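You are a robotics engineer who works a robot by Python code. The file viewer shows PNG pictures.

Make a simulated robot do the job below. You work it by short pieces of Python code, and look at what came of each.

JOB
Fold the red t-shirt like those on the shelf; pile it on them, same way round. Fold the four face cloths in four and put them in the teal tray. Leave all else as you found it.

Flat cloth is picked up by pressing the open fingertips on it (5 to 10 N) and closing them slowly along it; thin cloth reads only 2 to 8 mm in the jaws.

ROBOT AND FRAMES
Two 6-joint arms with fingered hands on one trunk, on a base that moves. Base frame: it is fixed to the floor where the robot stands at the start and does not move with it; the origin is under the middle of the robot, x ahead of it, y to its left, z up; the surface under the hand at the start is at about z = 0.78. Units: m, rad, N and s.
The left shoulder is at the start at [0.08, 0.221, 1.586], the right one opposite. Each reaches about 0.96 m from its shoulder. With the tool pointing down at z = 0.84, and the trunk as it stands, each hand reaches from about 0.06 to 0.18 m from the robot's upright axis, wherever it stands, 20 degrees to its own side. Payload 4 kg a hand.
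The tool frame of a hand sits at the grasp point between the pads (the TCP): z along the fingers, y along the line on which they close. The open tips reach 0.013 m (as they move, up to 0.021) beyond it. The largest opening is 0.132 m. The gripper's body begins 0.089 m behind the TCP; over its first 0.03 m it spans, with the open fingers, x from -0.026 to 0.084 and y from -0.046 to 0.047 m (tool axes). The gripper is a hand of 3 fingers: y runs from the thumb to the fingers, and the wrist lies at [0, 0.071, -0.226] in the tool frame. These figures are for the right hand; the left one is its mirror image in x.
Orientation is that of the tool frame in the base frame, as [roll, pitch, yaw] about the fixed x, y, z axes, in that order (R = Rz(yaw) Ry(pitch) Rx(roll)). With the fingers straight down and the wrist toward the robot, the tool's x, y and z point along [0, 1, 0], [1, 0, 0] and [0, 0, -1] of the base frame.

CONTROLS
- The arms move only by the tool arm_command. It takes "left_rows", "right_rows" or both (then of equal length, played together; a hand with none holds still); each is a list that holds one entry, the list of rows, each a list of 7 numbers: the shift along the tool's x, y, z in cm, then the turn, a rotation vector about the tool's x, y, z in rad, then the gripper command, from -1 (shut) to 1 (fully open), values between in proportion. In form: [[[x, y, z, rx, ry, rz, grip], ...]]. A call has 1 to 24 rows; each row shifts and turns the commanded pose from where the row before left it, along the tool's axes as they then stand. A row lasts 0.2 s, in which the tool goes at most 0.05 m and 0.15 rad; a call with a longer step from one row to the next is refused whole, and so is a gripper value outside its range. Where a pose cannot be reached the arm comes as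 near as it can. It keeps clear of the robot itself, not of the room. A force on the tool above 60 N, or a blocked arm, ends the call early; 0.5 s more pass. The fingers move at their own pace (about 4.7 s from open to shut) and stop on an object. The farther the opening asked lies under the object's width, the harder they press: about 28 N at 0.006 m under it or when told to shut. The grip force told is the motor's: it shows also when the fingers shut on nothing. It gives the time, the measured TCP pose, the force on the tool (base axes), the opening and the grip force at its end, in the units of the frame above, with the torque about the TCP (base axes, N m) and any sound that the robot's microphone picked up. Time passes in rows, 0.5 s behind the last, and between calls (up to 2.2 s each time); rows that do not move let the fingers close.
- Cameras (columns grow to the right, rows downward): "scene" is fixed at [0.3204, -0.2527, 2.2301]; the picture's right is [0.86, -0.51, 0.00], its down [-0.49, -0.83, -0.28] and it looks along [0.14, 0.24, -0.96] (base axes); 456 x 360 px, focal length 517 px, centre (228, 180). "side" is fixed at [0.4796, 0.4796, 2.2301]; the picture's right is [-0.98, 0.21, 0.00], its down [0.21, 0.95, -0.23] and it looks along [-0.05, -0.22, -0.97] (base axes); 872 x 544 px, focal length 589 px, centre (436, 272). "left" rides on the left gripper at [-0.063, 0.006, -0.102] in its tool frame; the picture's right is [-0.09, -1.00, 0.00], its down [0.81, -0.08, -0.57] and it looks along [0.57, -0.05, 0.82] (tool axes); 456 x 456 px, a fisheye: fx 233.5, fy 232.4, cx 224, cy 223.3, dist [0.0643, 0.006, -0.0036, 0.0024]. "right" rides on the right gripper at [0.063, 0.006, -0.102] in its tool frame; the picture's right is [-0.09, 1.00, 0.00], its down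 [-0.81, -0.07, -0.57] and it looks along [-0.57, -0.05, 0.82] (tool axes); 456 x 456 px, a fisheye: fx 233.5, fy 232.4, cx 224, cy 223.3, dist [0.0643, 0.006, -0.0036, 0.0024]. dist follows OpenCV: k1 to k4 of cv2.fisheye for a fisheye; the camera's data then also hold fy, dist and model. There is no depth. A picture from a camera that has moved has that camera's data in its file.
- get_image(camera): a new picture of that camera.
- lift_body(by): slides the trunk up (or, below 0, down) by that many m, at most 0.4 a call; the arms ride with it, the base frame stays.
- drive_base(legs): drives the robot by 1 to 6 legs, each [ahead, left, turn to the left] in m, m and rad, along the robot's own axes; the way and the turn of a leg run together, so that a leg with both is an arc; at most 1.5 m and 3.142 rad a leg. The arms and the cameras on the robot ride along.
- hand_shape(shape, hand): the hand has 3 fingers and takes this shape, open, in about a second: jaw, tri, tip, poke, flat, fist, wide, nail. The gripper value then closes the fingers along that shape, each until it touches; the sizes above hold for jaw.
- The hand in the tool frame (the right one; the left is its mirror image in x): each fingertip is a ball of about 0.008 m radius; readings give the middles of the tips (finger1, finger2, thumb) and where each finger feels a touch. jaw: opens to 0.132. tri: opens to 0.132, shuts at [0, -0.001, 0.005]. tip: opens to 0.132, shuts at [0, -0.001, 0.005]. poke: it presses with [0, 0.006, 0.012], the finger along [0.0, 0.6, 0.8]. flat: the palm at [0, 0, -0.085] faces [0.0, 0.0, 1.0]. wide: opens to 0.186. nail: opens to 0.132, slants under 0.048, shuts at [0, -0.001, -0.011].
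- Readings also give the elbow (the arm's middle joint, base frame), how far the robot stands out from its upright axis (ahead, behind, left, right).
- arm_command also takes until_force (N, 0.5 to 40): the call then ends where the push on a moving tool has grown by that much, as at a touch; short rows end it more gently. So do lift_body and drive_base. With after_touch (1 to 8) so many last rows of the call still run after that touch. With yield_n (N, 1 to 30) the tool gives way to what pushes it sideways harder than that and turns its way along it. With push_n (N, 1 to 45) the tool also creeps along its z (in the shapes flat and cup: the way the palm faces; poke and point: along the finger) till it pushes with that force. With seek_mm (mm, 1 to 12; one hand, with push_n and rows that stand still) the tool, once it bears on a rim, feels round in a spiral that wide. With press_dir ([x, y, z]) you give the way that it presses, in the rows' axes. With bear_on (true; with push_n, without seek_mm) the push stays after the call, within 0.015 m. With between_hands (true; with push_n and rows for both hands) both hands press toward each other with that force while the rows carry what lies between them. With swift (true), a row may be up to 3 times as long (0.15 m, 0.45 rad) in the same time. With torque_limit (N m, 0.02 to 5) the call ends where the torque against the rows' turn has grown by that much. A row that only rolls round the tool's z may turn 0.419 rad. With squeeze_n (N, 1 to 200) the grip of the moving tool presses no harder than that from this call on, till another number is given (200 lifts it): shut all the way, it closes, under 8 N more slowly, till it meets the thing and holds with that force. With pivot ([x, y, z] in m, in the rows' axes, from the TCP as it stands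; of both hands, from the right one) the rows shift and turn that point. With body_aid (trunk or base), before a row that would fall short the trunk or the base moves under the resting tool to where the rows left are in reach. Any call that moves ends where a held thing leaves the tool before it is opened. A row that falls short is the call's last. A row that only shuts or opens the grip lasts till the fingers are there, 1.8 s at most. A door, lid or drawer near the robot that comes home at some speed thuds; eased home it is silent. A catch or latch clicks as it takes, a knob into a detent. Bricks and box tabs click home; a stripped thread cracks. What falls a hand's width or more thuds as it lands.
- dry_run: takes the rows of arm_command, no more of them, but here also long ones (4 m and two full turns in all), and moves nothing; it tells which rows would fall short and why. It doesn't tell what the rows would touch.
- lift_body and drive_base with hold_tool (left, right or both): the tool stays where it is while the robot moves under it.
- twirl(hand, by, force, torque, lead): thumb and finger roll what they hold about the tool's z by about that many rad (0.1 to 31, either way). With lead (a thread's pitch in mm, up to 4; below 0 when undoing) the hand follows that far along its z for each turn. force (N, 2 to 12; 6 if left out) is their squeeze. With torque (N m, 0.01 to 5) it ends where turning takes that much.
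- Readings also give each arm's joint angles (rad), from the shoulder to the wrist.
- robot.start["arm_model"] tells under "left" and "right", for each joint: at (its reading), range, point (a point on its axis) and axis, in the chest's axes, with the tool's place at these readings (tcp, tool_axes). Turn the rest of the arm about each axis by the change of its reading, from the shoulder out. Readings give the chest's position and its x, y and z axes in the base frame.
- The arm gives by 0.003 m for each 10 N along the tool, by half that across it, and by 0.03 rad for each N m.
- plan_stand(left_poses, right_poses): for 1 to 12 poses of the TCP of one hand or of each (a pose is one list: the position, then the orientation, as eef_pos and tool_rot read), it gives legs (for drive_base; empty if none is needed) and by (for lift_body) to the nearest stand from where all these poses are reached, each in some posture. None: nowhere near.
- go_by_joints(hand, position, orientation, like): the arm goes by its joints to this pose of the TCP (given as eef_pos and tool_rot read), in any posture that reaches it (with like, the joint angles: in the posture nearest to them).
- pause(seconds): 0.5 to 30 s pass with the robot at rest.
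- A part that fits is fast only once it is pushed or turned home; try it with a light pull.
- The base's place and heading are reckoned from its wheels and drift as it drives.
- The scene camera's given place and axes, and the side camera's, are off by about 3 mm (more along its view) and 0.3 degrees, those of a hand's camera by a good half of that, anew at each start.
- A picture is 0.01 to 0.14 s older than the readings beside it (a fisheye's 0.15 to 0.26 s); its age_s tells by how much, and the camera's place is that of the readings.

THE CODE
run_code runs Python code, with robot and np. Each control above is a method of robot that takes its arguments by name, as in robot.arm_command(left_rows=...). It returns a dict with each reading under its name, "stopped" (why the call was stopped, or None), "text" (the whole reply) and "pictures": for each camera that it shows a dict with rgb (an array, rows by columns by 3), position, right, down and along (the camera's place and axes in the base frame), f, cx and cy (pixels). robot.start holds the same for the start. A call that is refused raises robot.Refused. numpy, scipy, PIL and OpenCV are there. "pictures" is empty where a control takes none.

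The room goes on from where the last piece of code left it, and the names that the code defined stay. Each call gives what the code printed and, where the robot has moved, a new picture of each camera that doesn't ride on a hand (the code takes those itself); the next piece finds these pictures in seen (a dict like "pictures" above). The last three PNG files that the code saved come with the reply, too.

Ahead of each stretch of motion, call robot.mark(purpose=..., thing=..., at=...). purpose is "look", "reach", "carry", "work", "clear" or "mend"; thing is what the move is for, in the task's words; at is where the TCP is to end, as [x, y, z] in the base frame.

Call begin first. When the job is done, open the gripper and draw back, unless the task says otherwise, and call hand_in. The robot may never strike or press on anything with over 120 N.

Request:
begin()

```text
The code runs in /workdir/runs/start0.
time_s: 0.0
left_eef_pos: [0.3346, -0.064, 0.8797]
left_tool_rot: [-3.14, 0.005, 1.572]
left_force: [0.0, 0.0, 0.0]
left_wrist_torque: [0.0, 0.0, 0.0]
left_gripper_width: 0.1318
left_grip_force: 0.0
left_shape: jaw
left_fingertips: [[-0.0126, 0.0741, 0.0046], [0.0119, 0.0744, 0.0047], [-0.0001, -0.0752, 0.004]]
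left_joint angles: [-0.717, 0.185, 0.0, 1.143, 0.461, -1.857, 0.728]
left_elbow: [0.16, 0.151, 1.225]
right_eef_pos: [0.3161, -0.4523, 0.8982]
right_tool_rot: [-3.14, -0.002, 1.571]
right_force: [0.0, 0.0, 0.0]
right_wrist_torque: [0.0, 0.0, 0.0]
right_gripper_width: 0.1318
right_grip_force: 0.0
right_shape: jaw
right_fingertips: [[0.012, 0.0741, 0.0052], [-0.0117, 0.0747, 0.0048], [0.0002, -0.0752, 0.0035]]
right_joint angles: [0.648, 0.033, 0.0, 1.391, -0.435, -1.977, -0.707]
right_elbow: [0.12, -0.251, 1.213]
trunk travel left (down, up): [-0.839, 0.001]
robot x, y, heading: [0.002, 0.0014, -0.004]
stands out: [0.47, 0.29, 0.32, 0.51]
chest position: [0.0026, -0.0017, 1.5863]
chest axes: [[1.0, 0.0, -0.0016], [0.0, 1.0, 0.0011], [0.0016, -0.0011, 1.0]]
at 0 s; pictures: scene, side
```

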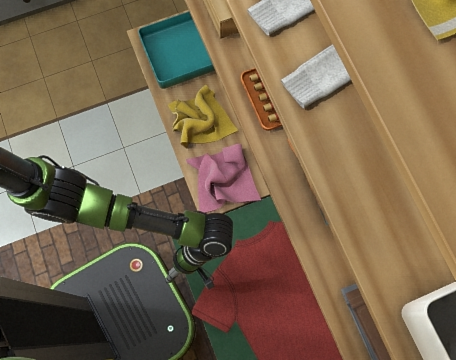

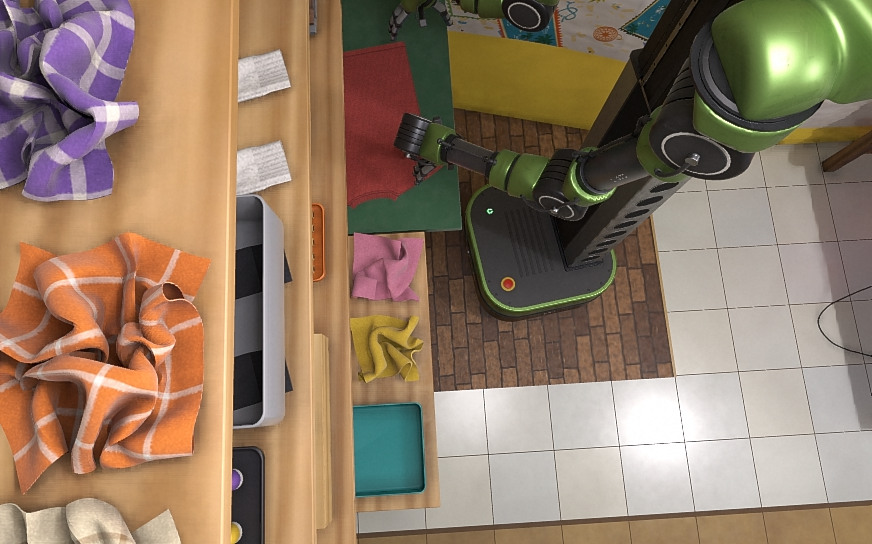

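```python
from PIL import Image
import cv2, json
print(robot.start.keys())
for k,v in robot.start['pictures'].items():
    print(k,{a:b for a,b in v.items() if a!='rgb'})
P={}
for c in ['scene','side','left','right']:
    r=robot.get_image(camera=c)
    print(r.keys())
    P[c]=r['pictures'][c]
    print(c,{a:b for a,b in P[c].items() if a!='rgb'})
def save(im,name,s=2):
    im=Image.fromarray(np.asarray(im).astype(np.uint8)); im=im.resize((int(im.width*s),int(im.height*s)),Image.LANCZOS); im.save(name)
save(P['scene']['rgb'],'scene.png',3)
save(P['left']['rgb'],'left.png',2)
save(P['right']['rgb'],'right.png',2)
print(robot.start['arm_model'])
```

```text
dict_keys(['stopped', 'text', 'time_s', 'left_eef_pos', 'left_tool_rot', 'left_force', 'left_wrist_torque', 'left_gripper_width', 'left_grip_force', 'left_shape', 'left_fingertips', 'left_joint angles', 'left_elbow', 'right_eef_pos', 'right_tool_rot', 'right_force', 'right_wrist_torque', 'right_gripper_width', 'right_grip_force', 'right_shape', 'right_fingertips', 'right_joint angles', 'right_elbow', 'trunk travel left (down, up)', 'robot x, y, heading', 'stands out', 'chest position', 'chest axes', 'pictures', 'arm_model'])
scene {'position': array([ 0.3204, -0.2527,  2.2301]), 'right': array([ 0.8626, -0.5059,  0.    ]), 'down': array([-0.486 , -0.8285, -0.2782]), 'along': array([ 0.1408,  0.24  , -0.9605]), 'f': 517.0, 'cx': 228.0, 'cy': 180.0, 'age_s': 0.111}
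right {'position': array([ 0.3226, -0.3903,  1.0012]), 'right': array([ 0.9958, -0.0915, -0.0031]), 'down': array([-0.0731, -0.8155,  0.5741]), 'along': array([-0.0551, -0.5715, -0.8188]), 'f': 233.5, 'cx': 224.0, 'cy': 223.3, 'fy': 232.4, 'dist': array([ 0.0643,  0.006 , -0.0036,  0.0024]), 'model': 'fisheye', 'age_s': 0.215}
left {'position': array([ 0.3405, -0.1268,  0.9827]), 'right': array([-0.9955, -0.0955,  0.0023]), 'down': array([-0.0772,  0.8181,  0.5698]), 'along': array([-0.0563,  0.5671, -0.8217]), 'f': 233.5, 'cx': 224.0, 'cy': 223.3, 'fy': 232.4, 'dist': array([ 0.0643,  0.006 , -0.0036,  0.0024]), 'model': 'fisheye', 'age_s': 0.178}
side {'position': array([0.4796, 0.4796, 2.2301]), 'right': array([-0.9773,  0.2116,  0.    ]), 'down': array([ 0.2061,  0.9519, -0.2268]), 'along': array([-0.048 , -0.2217, -0.9739]), 'f': 589.3, 'cx': 436.0, 'cy': 272.0, 'age_s': 0.103}
dict_keys(['stopped', 'text', 'taken', 'pictures'])
scene {'position': array([ 0.3204, -0.2527,  2.2301]), 'right': array([ 0.8626, -0.5059,  0.    ]), 'down': array([-0.486 , -0.8285, -0.2782]), 'along': array([ 0.1408,  0.24  , -0.9605]), 'f': 517.0, 'cx': 228.0, 'cy': 180.0, 'age_s': 0.111}
dict_keys(['stopped', 'text', 'taken', 'pictures'])
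side {'position': array([0.4796, 0.4796, 2.2301]), 'right': array([-0.9773,  0.2116,  0.    ]), 'down': array([ 0.2061,  0.9519, -0.2268]), 'along': array([-0.048 , -0.2217, -0.9739]), 'f': 589.3, 'cx': 436.0, 'cy': 272.0, 'age_s': 0.103}
dict_keys(['stopped', 'text', 'taken', 'pictures'])
left {'position': array([ 0.3405, -0.1268,  0.9827]), 'right': array([-0.9955, -0.0955,  0.0023]), 'down': array([-0.0772,  0.8181,  0.5698]), 'along': array([-0.0563,  0.5671, -0.8217]), 'f': 233.5, 'cx': 224.0, 'cy': 223.3, 'fy': 232.4, 'dist': array([ 0.0643,  0.006 , -0.0036,  0.0024]), 'model': 'fisheye', 'age_s': 0.178}
dict_keys(['stopped', 'text', 'taken', 'pictures'])
right {'position': array([ 0.3226, -0.3903,  1.0012]), 'right': array([ 0.9958, -0.0915, -0.0031]), 'down': array([-0.0731, -0.8155,  0.5741]), 'along': array([-0.0551, -0.5715, -0.8188]), 'f': 233.5, 'cx': 224.0, 'cy': 223.3, 'fy': 232.4, 'dist': array([ 0.0643,  0.006 , -0.0036,  0.0024]), 'model': 'fisheye', 'age_s': 0.215}
{'left': {'at': [-0.71698, 0.18553, 0.0, 1.14354, 0.46129, -1.85703, 0.7278], 'range': [[-1.8675, 1.8675], [-1.15192, 2.16421], [0.0, 0.0], [0.03491, 2.56563], [-2.86234, 2.86234], [-2.00713, 2.00713], [-3.00197, 3.00197]], 'point': [[0.0772, 0.2227, 0.1036], [0.0774, 0.2226, 0.0], [0.0932, 0.2088, -0.1105], [0.1582, 0.1522, -0.3613], [0.2316, 0.0883, -0.4242], [0.4019, -0.0601, -0.4794], [0.357, -0.0607, -0.5331]], 'axis': [[-0.0016, 0.0011, 1.0], [-0.6571, -0.7538, -0.0003], [0.0, 0.0, 0.0], [-0.6571, -0.7538, -0.0003], [-0.7323, 0.6382, 0.2375], [-0.5087, -0.7446, 0.4322], [0.641, 0.0076, 0.7675]], 'slides': [False, False, False, False, False, False, False], 'tcp': [0.3317, -0.0621, -0.7052], 'tool_axes': [[-0.0024, 1.0, -0.0078], [1.0, 0.0024, 0.0023], [0.0024, -0.0078, -1.0]]}, 'right':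 {'at': [0.64682, 0.03264, 0.0, 1.39033, -0.43511, -1.97728, -0.70721], 'range': [[-1.8675, 1.8675], [-1.15192, 2.16421], [0.0, 0.0], [0.03491, 2.56563], [-2.86234, 2.86234], [-2.00713, 2.00713], [-3.00197, 3.00197]], 'point': [[0.0772, -0.219, 0.1041], [0.0774, -0.2191, 0.0005], [0.0805, -0.2214, -0.1119], [0.118, -0.2497, -0.3729], [0.2, -0.3116, -0.4264], [0.3836, -0.4503, -0.4602], [0.3387, -0.4503, -0.5139]], 'axis': [[0.0016, -0.0011, -1.0], [-0.6027, -0.798, -0.0001], [0.0, 0.0, 0.0], [-0.6027, -0.798, -0.0001], [0.7895, -0.5963, -0.1453], [-0.4976, -0.7606, 0.417], [-0.6421, -0.0002, -0.7666]], 'slides': [False, False, False, False, False, False, False], 'tcp': [0.3131, -0.4503, -0.6859], 'tool_axes': [[-0.0007, 1.0, 0.0003], [1.0, 0.0007, 0.0009], [0.0009, 0.0003, -1.0]]}}
at 0 s; pictures: scene.png, left.png, right.png
```

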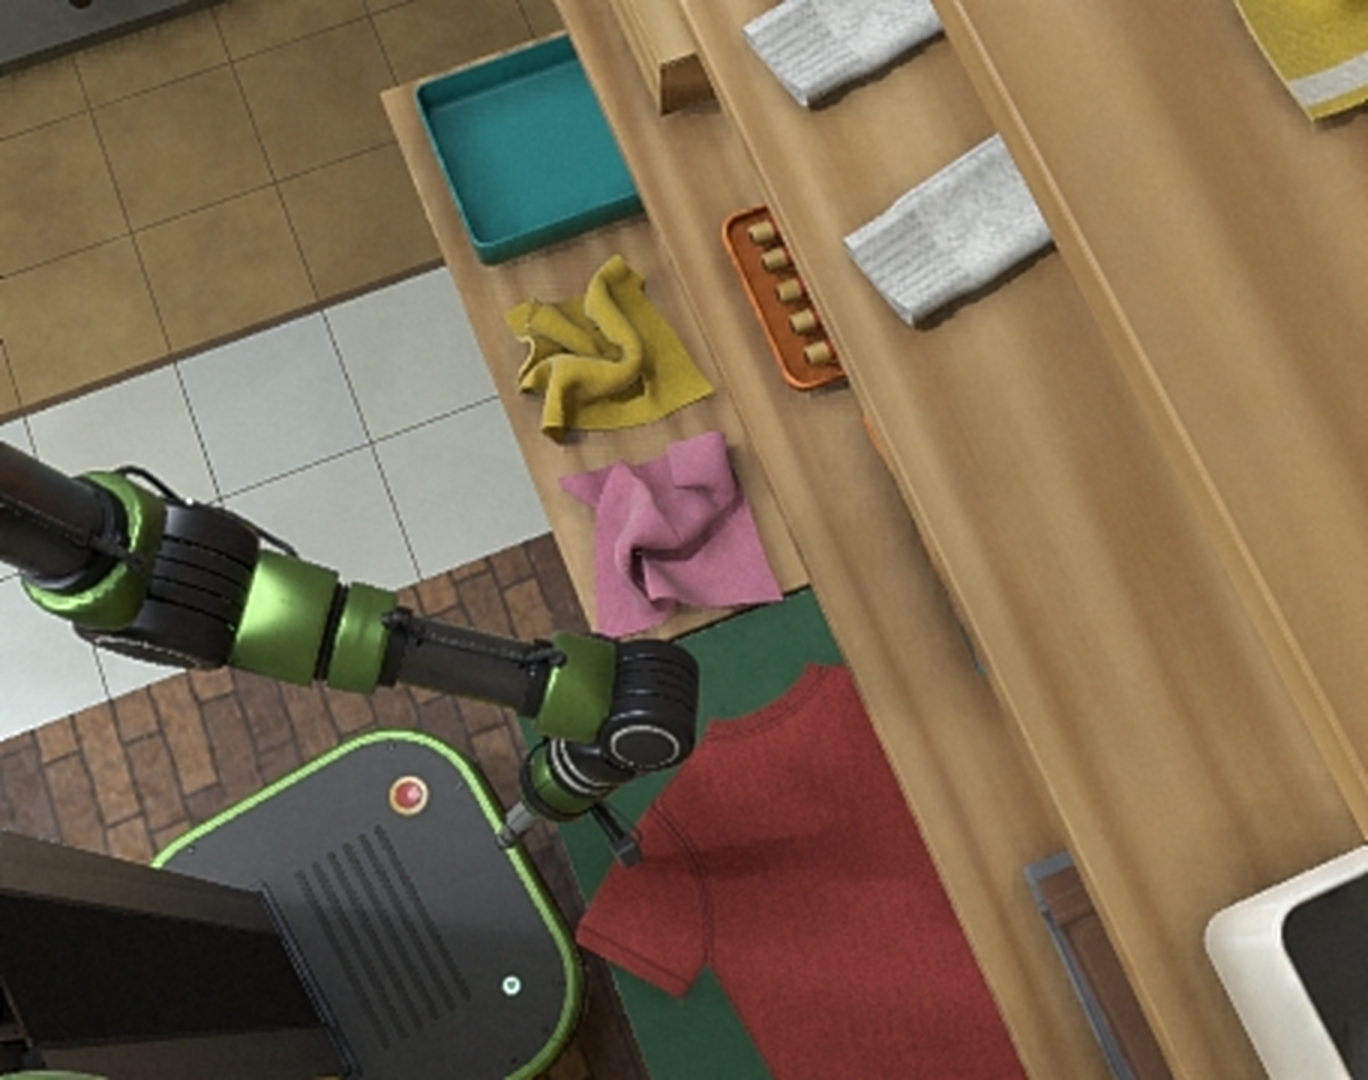

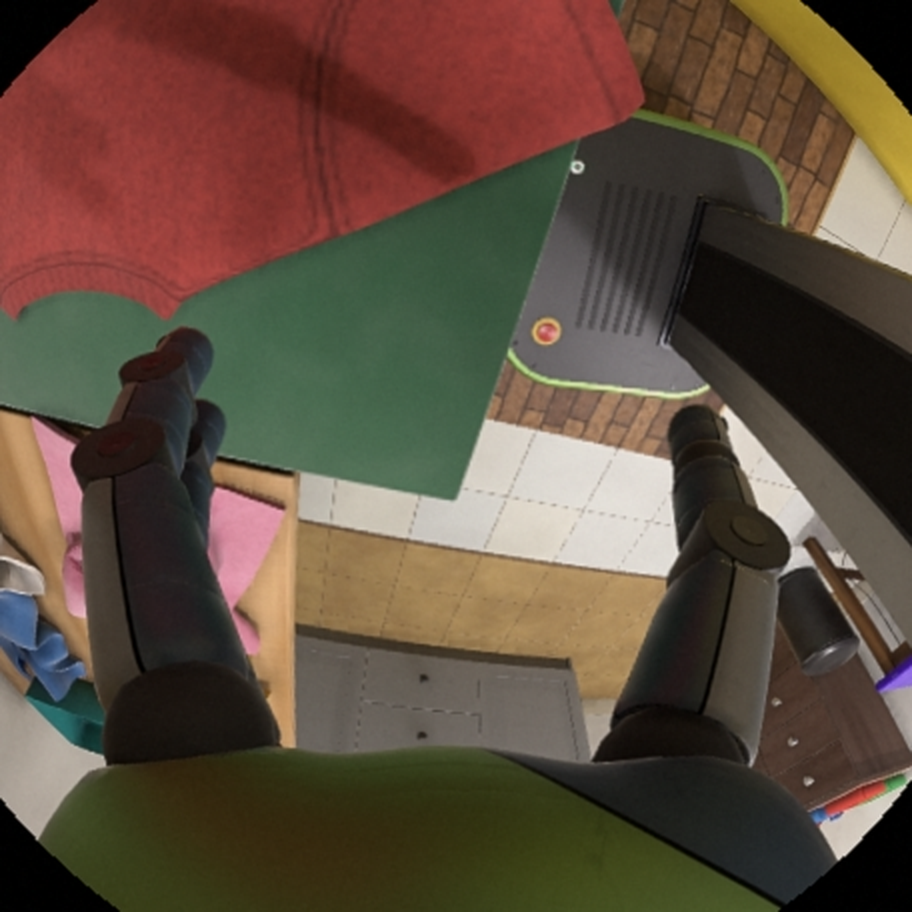

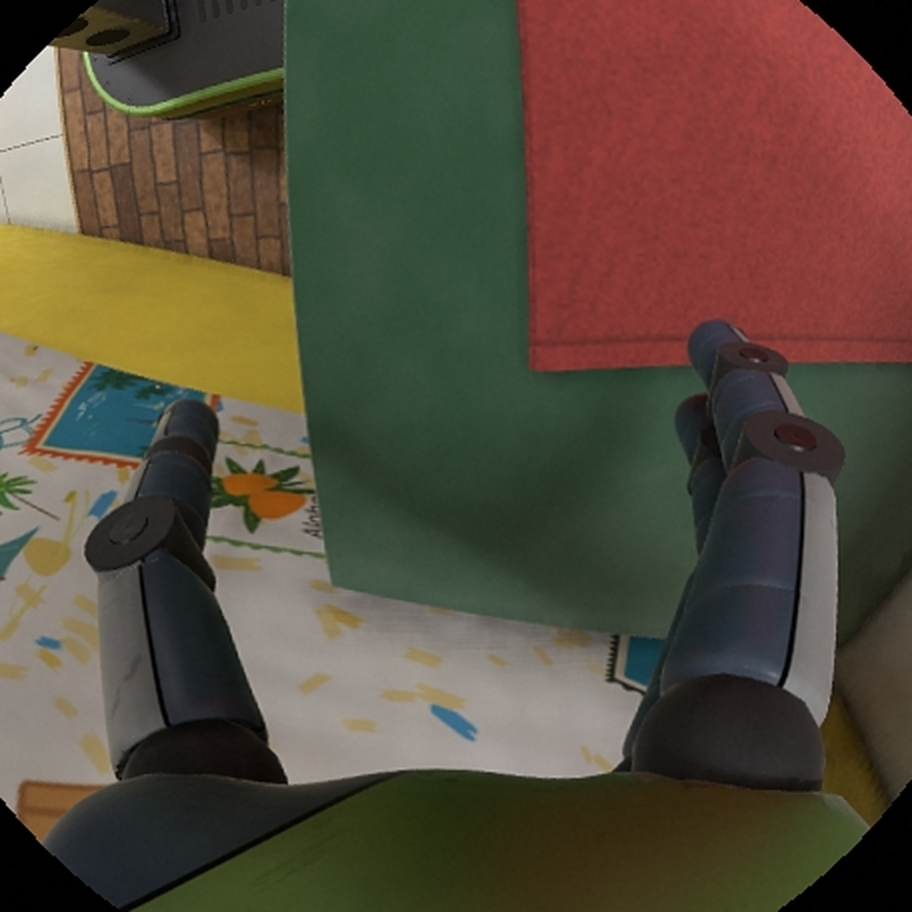

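```python
from scipy.spatial.transform import Rotation as Rot
def proj(cam,pts):
    pts=np.asarray(pts,float); d=pts-np.asarray(cam['position'])
    x=d@np.asarray(cam['right']); y=d@np.asarray(cam['down']); z=d@np.asarray(cam['along'])
    if cam.get('model')=='fisheye':
        r=np.hypot(x,y); th=np.arctan2(r,z); k=cam['dist']
        thd=th*(1+k[0]*th**2+k[1]*th**4+k[2]*th**6+k[3]*th**8)
        s=thd/np.maximum(r,1e-9)
        u=cam['f']*x*s+cam['cx']; v=cam['fy']*y*s+cam['cy']
        bad=th>1.35
        u=np.where(bad,-1e4,u)
    else:
        u=cam['f']*x/z+cam['cx']; v=cam['f']*y/z+cam['cy']
        u=np.where(z<=0,-1e4,u)
    return np.stack([u,v],-1)
def ray(cam,u,v):
    if cam.get('model')=='fisheye':
        a=(u-cam['cx'])/cam['f']; b=(v-cam['cy'])/cam['fy']; thd=np.hypot(a,b); k=cam['dist']; th=thd
        for i in range(20):
            f=th*(1+k[0]*th**2+k[1]*th**4+k[2]*th**6+k[3]*th**8)-thd
            df=1+3*k[0]*th**2+5*k[1]*th**4+7*k[2]*th**6+9*k[3]*th**8
            th-=f/df
        s=np.sin(th)/max(thd,1e-9); d=np.array([a*s,b*s,np.cos(th)])
    else:
        d=np.array([(u-cam['cx'])/cam['f'],(v-cam['cy'])/cam['f'],1.])
    w=d[0]*np.asarray(cam['right'])+d[1]*np.asarray(cam['down'])+d[2]*np.asarray(cam['along'])
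    return w/np.linalg.norm(w)
def hit(cam,u,v,z):
    w=ray(cam,u,v); p=np.asarray(cam['position']); return p+w*(z-p[2])/w[2]
def tri(obs):
    A=np.zeros((3,3)); b=np.zeros(3)
    for cam,u,v in obs:
        w=ray(cam,u,v); M=np.eye(3)-np.outer(w,w); A+=M; b+=M@np.asarray(cam['position'])
    X=np.linalg.solve(A,b)
    return X,[np.round(proj(c,X)-[u,v],1) for c,u,v in obs]
def ortho(cam,z,xr,yr,res=0.001,grid=0.05,name=None):
    # up = +x, left = +y
    xs=np.arange(xr[1],xr[0],-res); ys=np.arange(yr[1],yr[0],-res)
    Y,X=np.meshgrid(ys,xs); pts=np.stack([X,Y,np.full_like(X,z)],-1)
    uv=proj(cam,pts.reshape(-1,3)).reshape(X.shape+(2,)).astype(np.float32)
    im=cv2.remap(np.asarray(cam['rgb']).astype(np.uint8),uv[...,0],uv[...,1],cv2.INTER_CUBIC)
    im=np.ascontiguousarray(im)
    if grid:
        ov=im.copy()
        for x in np.arange(np.ceil(xr[0]/grid)*grid,xr[1],grid):
            r=int(round((xr[1]-x)/res)); cv2.line(ov,(0,r),(im.shape[1],r),(255,255,255),1)
        for y in np.arange(np.ceil(yr[0]/grid)*grid,yr[1],grid):
            c=int(round((yr[1]-y)/res)); cv2.line(ov,(c,0),(c,im.shape[0]),(255,255,255),1)
        im=cv2.addWeighted(ov,0.3,im,0.7,0)
        for x in np.arange(np.ceil(xr[0]/grid)*grid,xr[1],grid):
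            r=int(round((xr[1]-x)/res)); cv2.putText(im,'%.2f'%x,(2,r-2),cv2.FONT_HERSHEY_SIMPLEX,0.4,(255,255,0),1)
        for y in np.arange(np.ceil(yr[0]/grid)*grid,yr[1],grid):
            c=int(round((yr[1]-y)/res)); cv2.putText(im,'%.2f'%y,(c-16,12),cv2.FONT_HERSHEY_SIMPLEX,0.36,(255,255,0),1)
    if name: Image.fromarray(im).save(name)
    return im
save(P['side']['rgb'],'side.png',2)
ortho(P['side'],0.78,(0.1,0.9),(-0.8,1.0),0.0012,0.1,'o1.png')
ortho(P['scene'],0.78,(0.1,0.9),(-0.8,1.0),0.0012,0.1,'o2.png');
```

```text
at 0 s; pictures: side.png, o1.png, o2.png
```

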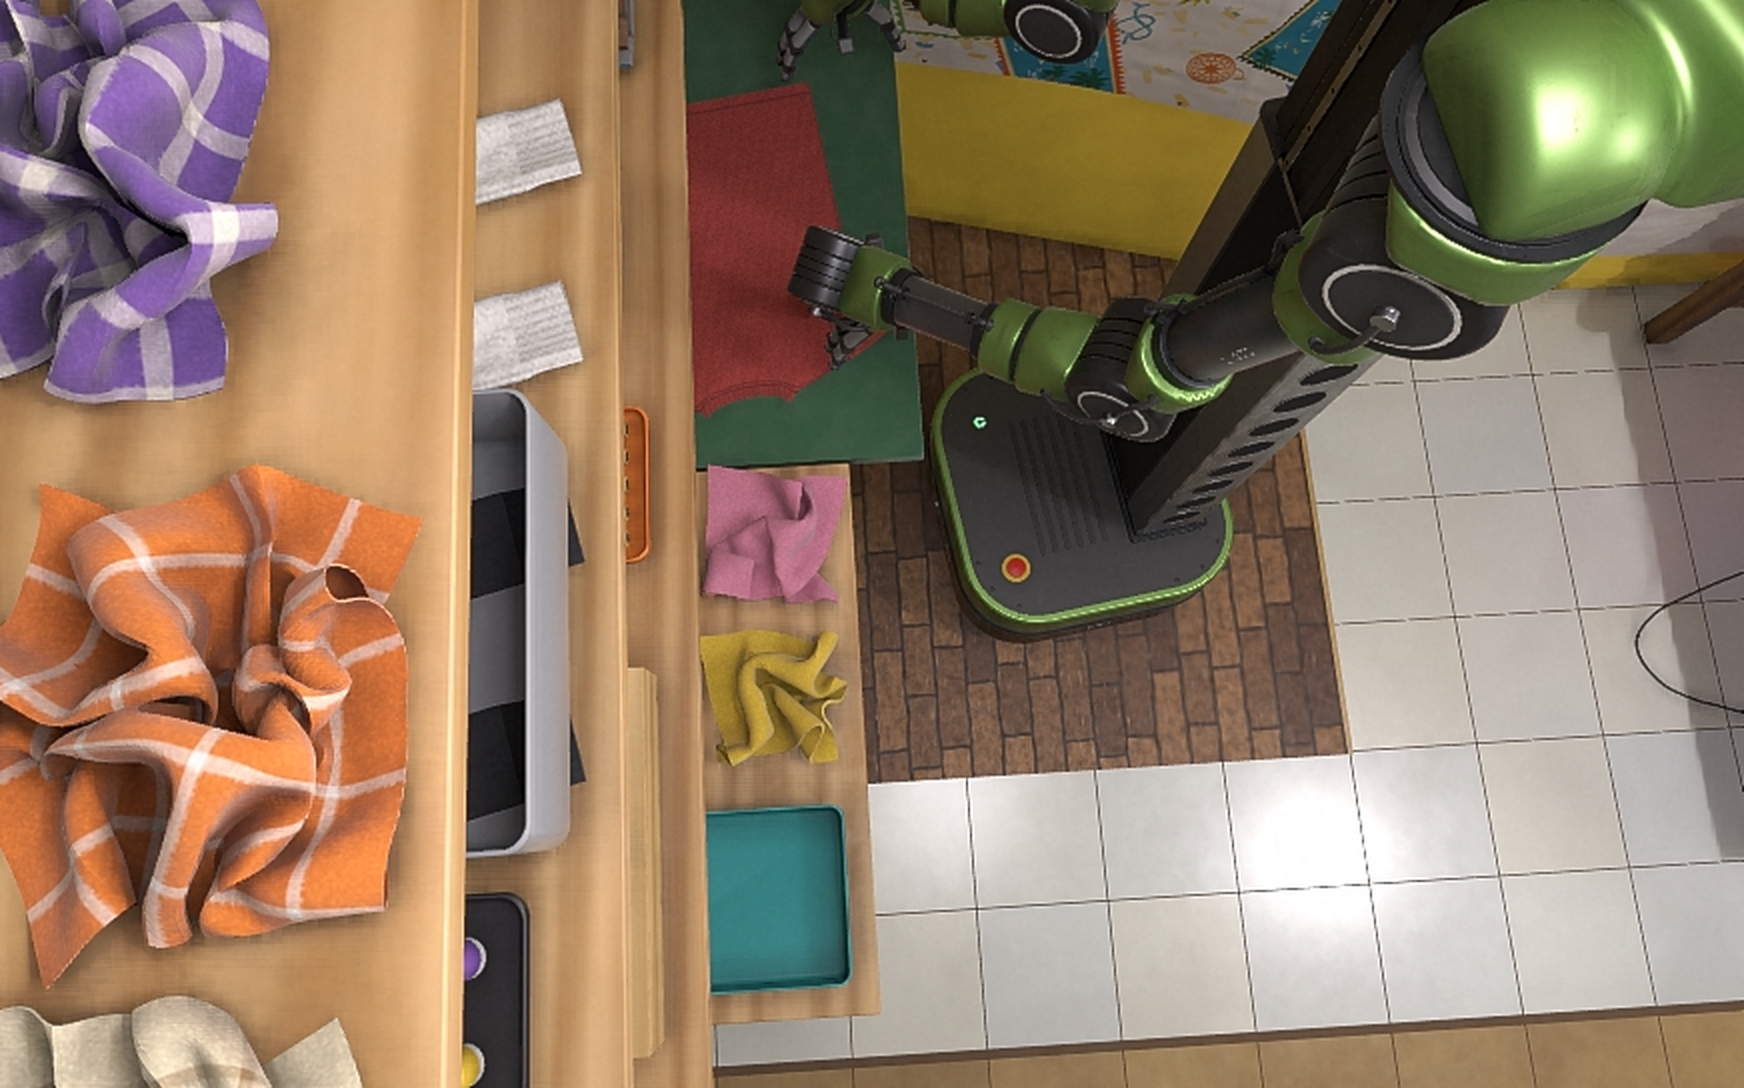

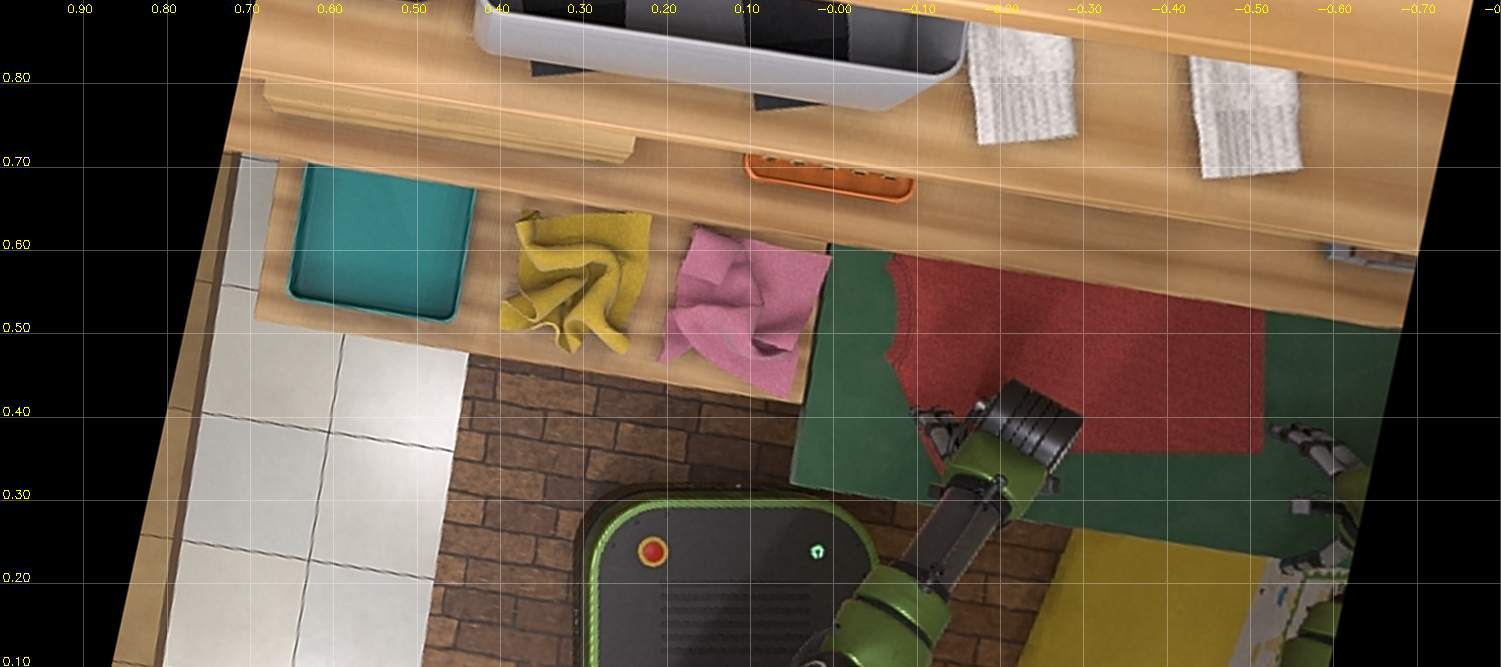

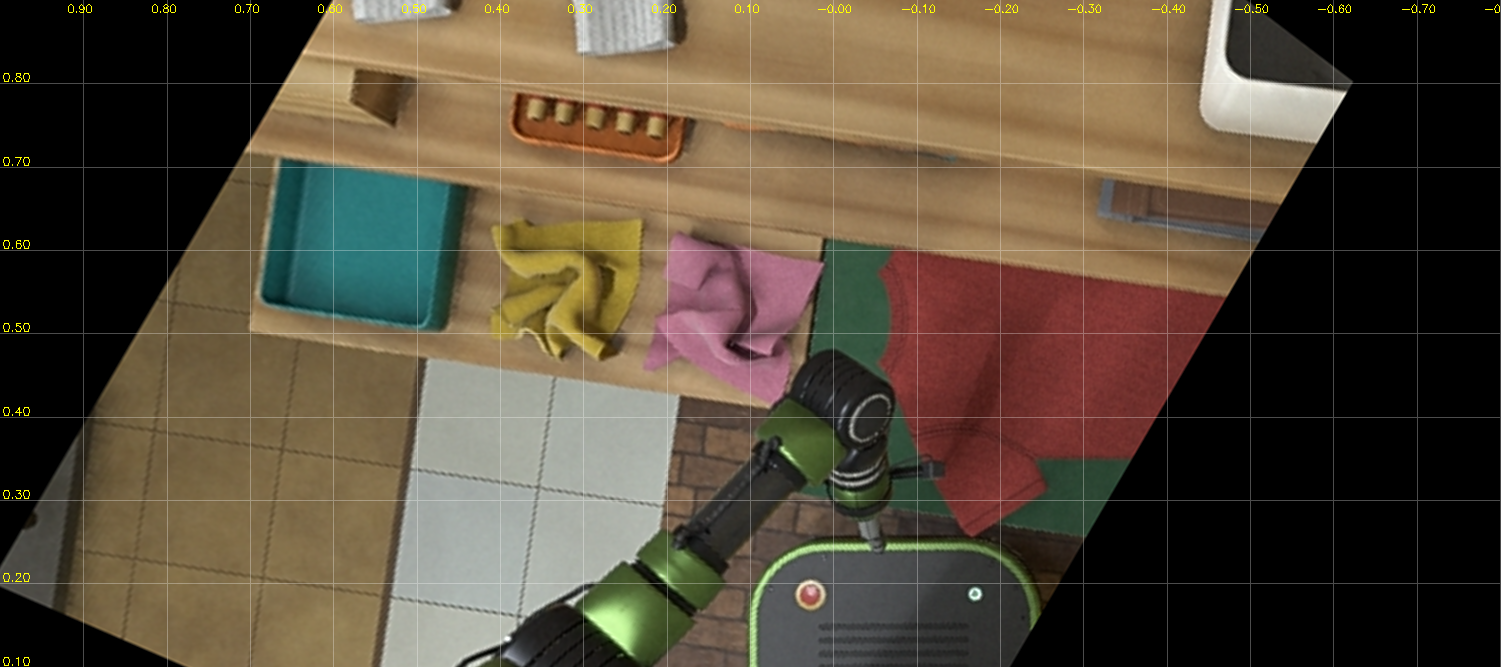

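```python
a=ortho(P['left'],0.78,(0.1,1.1),(-0.5,1.0),0.0012,0.1,'o1.png')
b=ortho(P['right'],0.78,(0.1,1.1),(-1.2,0.1),0.0012,0.1,'o2.png')
S,D=P['scene'],P['side']
print('orange tray corner', tri([(S,724/3,218/3),(D,650/2,560/2)]), tri([(S,797/3,390/3),(D,648/2,408/2)]))
print('table corner', tri([(S,382/3,92/3),(D,880/2,1013/2)]))
print('tray corner', tri([(S,417/3,85/3),(D,848/2,982/2)]), tri([(S,478/3,245/3),(D,843/2,808/2)]))
print('sock', tri([(S,845/3,240/3),(D,582/2,174/2)]), tri([(S,912/3,322/3),(D,559/2,99/2)]))
print('pink corner', tri([(S,782/3,599/3),(D,708/2,465/2)]),tri([(S,559/3,482/3),(D,838/2,601/2)]))
print('yellow corner', tri([(S,713/3,391/3),(D,700/2,636/2)]))
print('neck', tri([(S,808/3,662/3),(D,706/2,417/2)]),tri([(S,712/3,720/3),(D,794/2,401/2)]))
print('gray thing', tri([(S,1025/3,868/3),(D,633/2,68/2)]))
save(P['left']['rgb'][230:420,0:150],'l2.png',6)
```

```text
orange tray corner (array([0.6285355, 0.2120687, 1.1782725]), [array([ 0.3, -0.1]), array([ 0.3, -0. ])]) (array([0.6047951 , 0.06675125, 1.17652581]), [array([ 0.7, -0.3]), array([0.8, 0. ])])
table corner (array([0.51168448, 0.69620773, 0.78308405]), [array([ 1.6, -0.5]), array([ 2.3, -0. ])])
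tray corner (array([0.53856297, 0.64841693, 0.83960173]), [array([ 1.6, -0.5]), array([ 2.2, -0. ])]) (array([0.50642215, 0.46166674, 0.83380738]), [array([ 1.2, -0.4]), array([ 1.5, -0. ])])
sock (array([0.57984827, 0.02336221, 1.50984214]), [array([ 1.1, -0.5]), array([1.3, 0.1])]) (array([ 0.58471108, -0.03356027,  1.51326983]), [array([ 1.8, -0.8]), array([2.2, 0.3])])
pink corner (array([0.58665747, 0.00805272, 0.79148454]), [array([ 1.4, -0.6]), array([1.7, 0. ])]) (array([0.46027928, 0.21630048, 0.79781632]), [array([ 1.7, -0.6]), array([ 2.1, -0. ])])
yellow corner (array([0.63626579, 0.22273057, 0.79706978]), [array([ 1.1, -0.4]), array([ 1.4, -0. ])])
neck (array([ 0.57700999, -0.0564856 ,  0.78919211]), [array([ 1.7, -0.6]), array([2., 0.])]) (array([ 0.4664148 , -0.05666408,  0.78471145]), [array([ 0.2, -0.1]), array([ 0.2, -0. ])])
gray thing (array([ 0.55894964, -0.30136497,  1.16783696]), [array([ 0.6, -0.2]), array([0.6, 0. ])])
at 0 s; pictures: o1.png, o2.png, l2.png
```

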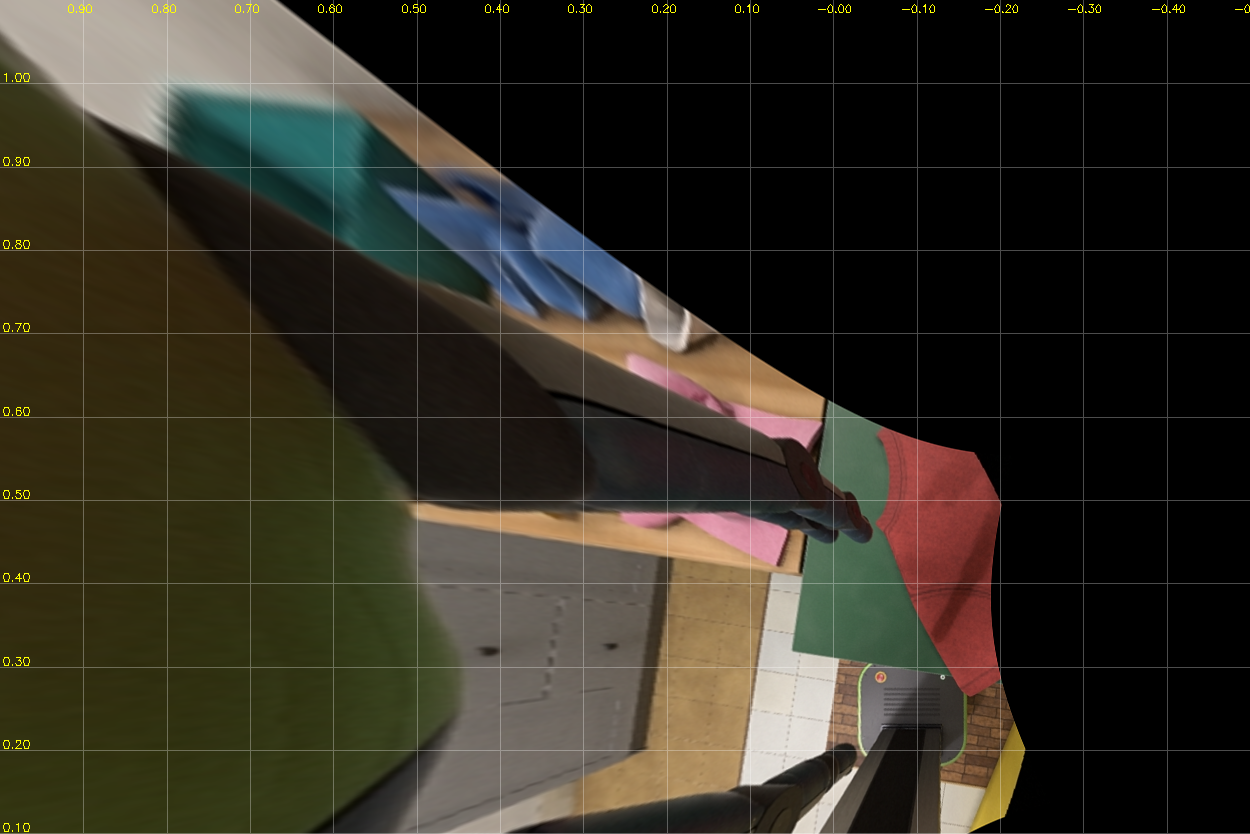

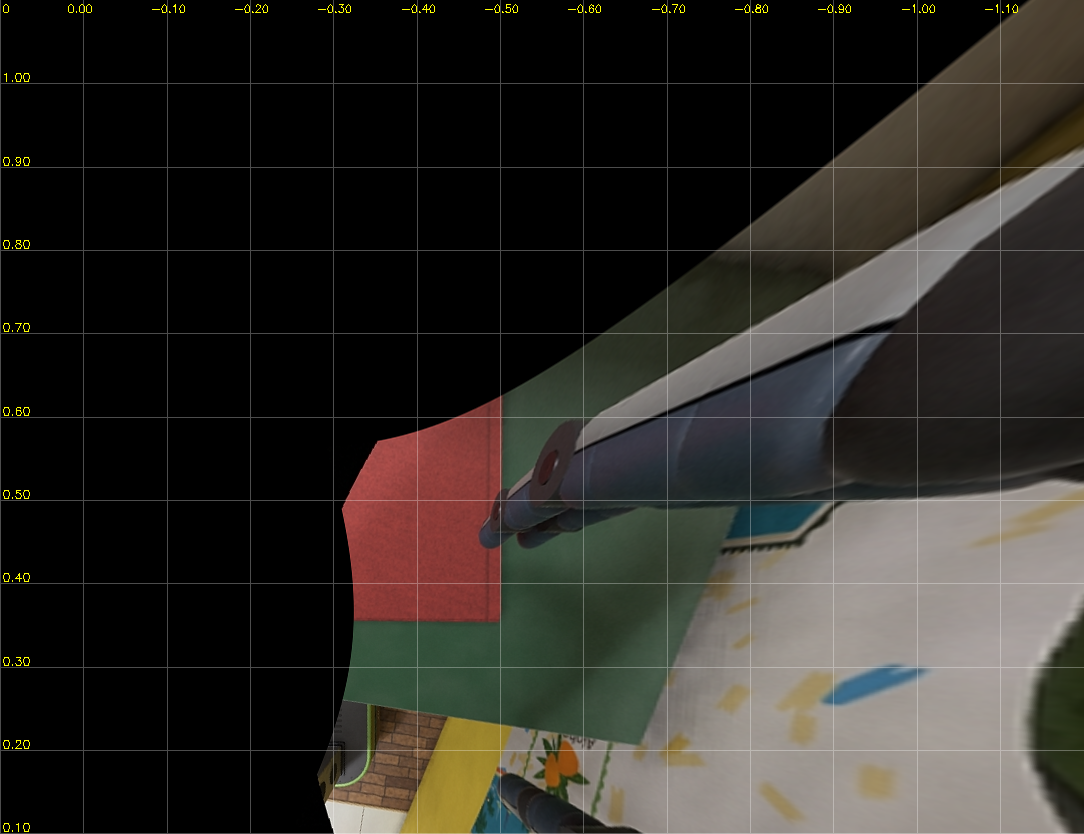

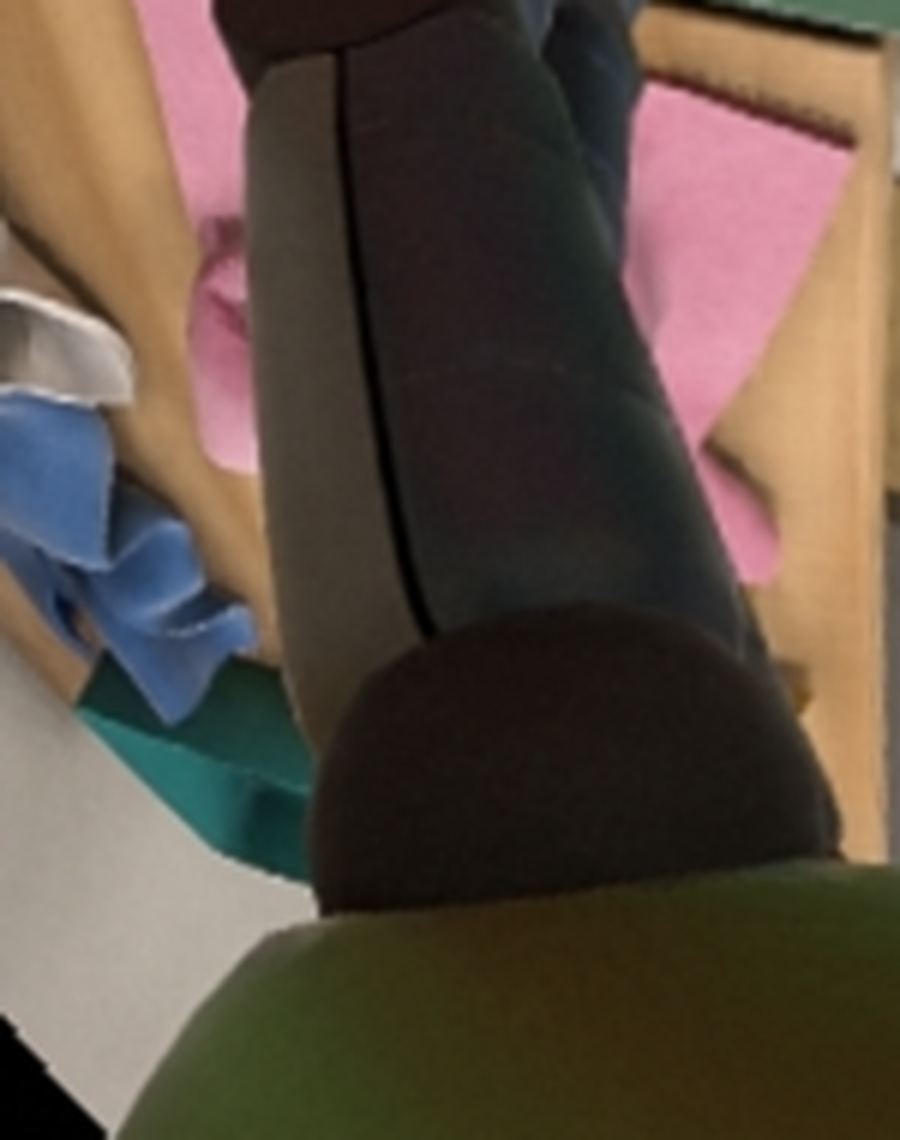

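```python
from scipy.optimize import least_squares
AM=robot.start['arm_model']
def rv(a,t): return Rot.from_rotvec(np.asarray(a,float)*t).as_matrix()
def fk(h,q,chest=None):
    m=AM[h]; R=np.eye(3); t=np.zeros(3); pts=[]
    for i in range(7):
        a=np.array(m['axis'][i]); p=np.array(m['point'][i])
        pts.append(R@p+t)
        if np.linalg.norm(a)<0.5: continue
        Ri=rv(a/np.linalg.norm(a),q[i]-m['at'][i]); ti=p-Ri@p
        t=R@ti+t; R=R@Ri
    tcp=R@np.array(m['tcp'])+t; Rt=R@np.array(m['tool_axes']).T
    pts=np.array(pts)
    if chest is not None:
        cp,cR=chest; tcp=cR@tcp+cp; Rt=cR@Rt; pts=pts@cR.T+cp
    return tcp,Rt,pts
ST=dict(robot.start)
def chest_of(s): return np.array(s['chest position']),np.array(s['chest axes']).T
def Rof(s,h): return Rot.from_euler('xyz',s[h+'_tool_rot']).as_matrix()
for h in ['left','right']:
    tcp,Rt,pts=fk(h,ST[h+'_joint angles'],chest_of(ST)); print(tcp,ST[h+'_eef_pos'],np.round(Rt-Rof(ST,h),3)); print(np.round(pts,3)); print(np.round((pts-tcp)@Rt,3))
for z in [1.16]:
    print([np.round(hit(D,u/2,v/2,z),3) for u,v in [(683,5),(697,470),(712,1080)]])
    print([np.round(hit(S,u/3,v/3,z),3) for u,v in [(553,2),(810,585),(1028,1075)]])
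z=1.50
print([np.round(hit(D,u/2,v/2,z),3) for u,v in [(619,5),(626,660),(632,1080)]])
print([np.round(hit(S,u/3,v/3,z),3) for u,v in [(680,2),(865,420),(1150,1075)]])
print('pile bits',hit(S,865/3,425/3,1.18),hit(S,890/3,470/3,1.18),hit(S,980/3,668/3,1.17))
save(S['rgb'][120:240,260:350],'s2.png',9)
```

```text
[ 0.33279032 -0.06259452  0.88013981] [0.3346, -0.064, 0.8797] [[-0.001  0.     0.002]
 [ 0.     0.001 -0.001]
 [-0.001  0.002 -0.   ]]
[[ 0.08   0.221  1.69 ]
 [ 0.08   0.221  1.586]
 [ 0.096  0.207  1.476]
 [ 0.16   0.151  1.225]
 [ 0.233  0.087  1.162]
 [ 0.403 -0.061  1.106]
 [ 0.358 -0.062  1.052]]
[[ 0.28  -0.252 -0.812]
 [ 0.28  -0.252 -0.708]
 [ 0.267 -0.236 -0.597]
 [ 0.212 -0.172 -0.346]
 [ 0.148 -0.099 -0.282]
 [ 0.     0.071 -0.226]
 [-0.     0.026 -0.172]]
[ 0.31475786 -0.45183631  0.8996865 ] [0.3161, -0.4523, 0.8982] [[ 0.001  0.     0.002]
 [ 0.    -0.001 -0.001]
 [-0.001  0.002 -0.   ]]
[[ 0.08  -0.221  1.69 ]
 [ 0.08  -0.221  1.586]
 [ 0.083 -0.223  1.474]
 [ 0.12  -0.251  1.213]
 [ 0.202 -0.313  1.159]
 [ 0.385 -0.452  1.125]
 [ 0.34  -0.452  1.072]]
[[ 0.231 -0.235 -0.79 ]
 [ 0.231 -0.235 -0.687]
 [ 0.229 -0.232 -0.574]
 [ 0.201 -0.195 -0.313]
 [ 0.139 -0.113 -0.26 ]
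 [ 0.     0.071 -0.226]
 [ 0.     0.026 -0.172]]
[array([ 0.497, -0.37 ,  1.16 ]), array([0.573, 0.131, 1.16 ]), array([0.657, 0.661, 1.16 ])]
[array([0.613, 0.453, 1.16 ]), array([ 0.538, -0.06 ,  1.16 ]), array([ 0.487, -0.413,  1.16 ])]
[array([ 0.536, -0.11 ,  1.5  ]), array([0.609, 0.353, 1.5  ]), array([0.646, 0.594, 1.5  ])]
[array([0.58 , 0.194, 1.5  ]), array([ 0.537, -0.062,  1.5  ]), array([ 0.481, -0.389,  1.5  ])]
pile bits [0.63044413 0.01811921 1.18      ] [ 0.62758633 -0.0198481   1.18      ] [ 0.60639016 -0.17177144  1.17      ]
at 0 s; pictures: s2.png
```

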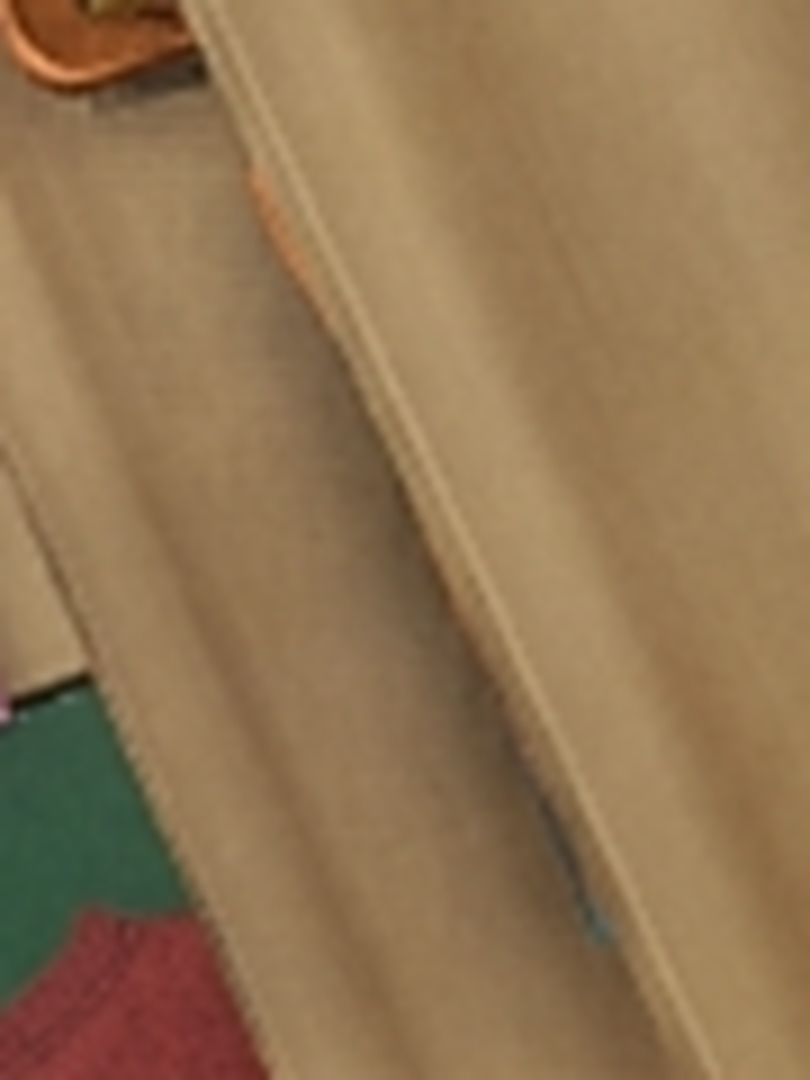

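```python
TH=np.radians(-8.6)
EU=np.array([np.cos(TH),np.sin(TH),0]); EV=np.array([-np.sin(TH),np.cos(TH),0]); EZ=np.array([0,0,1.])
def T(u,v,z): return u*EU+v*EV+z*EZ
def toT(p): p=np.asarray(p); return np.stack([p@EU,p@EV,p[...,2]],-1)
ACT=[0,1,3,4,5,6]
def ik(h,p,R,q0,chest):
    lo=np.array([AM[h]['range'][i][0] for i in ACT]); hi=np.array([AM[h]['range'][i][1] for i in ACT])
    def f(x):
        q=np.zeros(7); q[ACT]=x; t,Rt,_=fk(h,q,chest)
        return np.r_[t-p,0.3*Rot.from_matrix(Rt@R.T).as_rotvec()]
    x0=np.clip(np.array(q0)[ACT],lo+1e-4,hi-1e-4)
    s=least_squares(f,x0,bounds=(lo,hi),xtol=1e-6,ftol=1e-8,max_nfev=60)
    q=np.zeros(7); q[ACT]=s.x
    return q,np.linalg.norm(s.fun),np.min(np.minimum(s.x-lo,hi-s.x))
SH_U=0.544
BOXES={'shelf1':([SH_U,-2,1.13],[1.2,2,1.165]),'shelf2':([SH_U,-2,1.47],[1.2,2,1.505]),'shelf3':([SH_U,-2,1.81],[1.2,2,1.85]),
       'table':([0.305,-0.63,0.0],[1.2,0.10,0.78]),'table2':([0.40,0.10,0.0],[1.2,0.77,0.78])}
def spheres(h,q,chest):
    t,R,p=fk(h,q,chest); S_=[]
    def seg(a,b,r0,r1,n,name):
        for s in np.linspace(0,1,n): S_.append((a+(b-a)*s,r0+(r1-r0)*s,name))
    seg(p[1],p[3],0.085,0.065,6,'upper'); seg(p[3],p[4],0.07,0.06,3,'elbow'); seg(p[4],p[5],0.05,0.042,7,'fore')
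    S_.append((p[5],0.06,'wrist')); seg(p[5],p[6],0.05,0.045,3,'wrist')
    seg(p[6],t+R@[0,0,-0.11],0.045,0.04,3,'palm')
    sx=1 if h=='right' else -1
    S_.append((t+R@[sx*0.066,0.006,-0.108],0.022,'cam'))
    return S_
def clear(h,q,chest):
    best=(9,None,None)
    for c,r,n in spheres(h,q,chest):
        ct=toT(c)
        for k,(lo,hi) in BOXES.items():
            d=np.linalg.norm(np.maximum(0,np.maximum(np.array(lo)-ct,ct-np.array(hi))))-r
            if d<best[0]: best=(round(d,3),n,k)
    return best
def RR(z,y):
    z=np.array(z,float); z/=np.linalg.norm(z); y=np.array(y,float); y-=z*(y@z); y/=np.linalg.norm(y)
    return np.column_stack([np.cross(y,z),y,z])
def interp(p0,R0,p1,R1,s):
    return p0+(p1-p0)*s, R0@Rot.from_rotvec(Rot.from_matrix(R0.T@R1).as_rotvec()*s).as_matrix()
def simpath(h,poses,q0=None,chest=None,n=8,verbose=True):
    chest=chest or chest_of(ST); q=np.array(q0 if q0 is not None else ST[h+'_joint angles'])
    p0,R0,_=fk(h,q,chest); out=[]
    for p1,R1 in poses:
        we=0; wm=9; wc=(9,); jump=0
        for s in np.linspace(0,1,n+1)[1:]:
            p,R=interp(p0,R0,np.array(p1),R1,s); qn,e,m=ik(h,p,R,q,chest); jump=max(jump,np.abs(qn-q).max()); q=qn
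            c=clear(h,q,chest); we=max(we,e); wm=min(wm,m); wc=min(wc,c,key=lambda a:a[0])
        if verbose: print(h,np.round(p1,3),'err %.4f marg %.2f jump %.2f'%(we,wm,jump),wc,np.round(q[ACT],2))
        out.append((we,wm,wc,jump)); p0,R0=np.array(p1),R1
    return q,out
def lookR(h,yaw,pitch):
    z=np.array([np.cos(yaw)*np.cos(pitch),np.sin(yaw)*np.cos(pitch),-np.sin(pitch)]); l=np.array([-np.sin(yaw),np.cos(yaw),0])
    return RR(z,l if h=='left' else -l)
d2r=np.radians
simpath('left',[([0.40,0.02,1.0],lookR('left',d2r(-5),d2r(40))),([0.44,-0.02,1.30],lookR('left',d2r(-15),d2r(25)))])
simpath('right',[([0.36,-0.38,0.98],lookR('right',d2r(0),d2r(40)))]);
```

```text
left [0.4  0.02 1.  ] err 0.0000 marg 0.23 jump 0.26 (np.float64(0.095), 'wrist', 'shelf1') [-0.64 -0.48  1.89  0.59 -0.44  1.38]
left [ 0.44 -0.02  1.3 ] err 0.0000 marg 0.03 jump 0.10 (np.float64(0.164), 'cam', 'shelf2') [-0.58 -0.31  2.53  0.46 -1.06  1.48]
right [ 0.36 -0.38  0.98] err 0.0234 marg 0.00 jump 0.19 (np.float64(0.052), 'wrist', 'shelf1') [ 1.13 -0.31  1.72  0.98 -1.82  0.15]
at 0 s; pictures: none, as the robot has not moved
```

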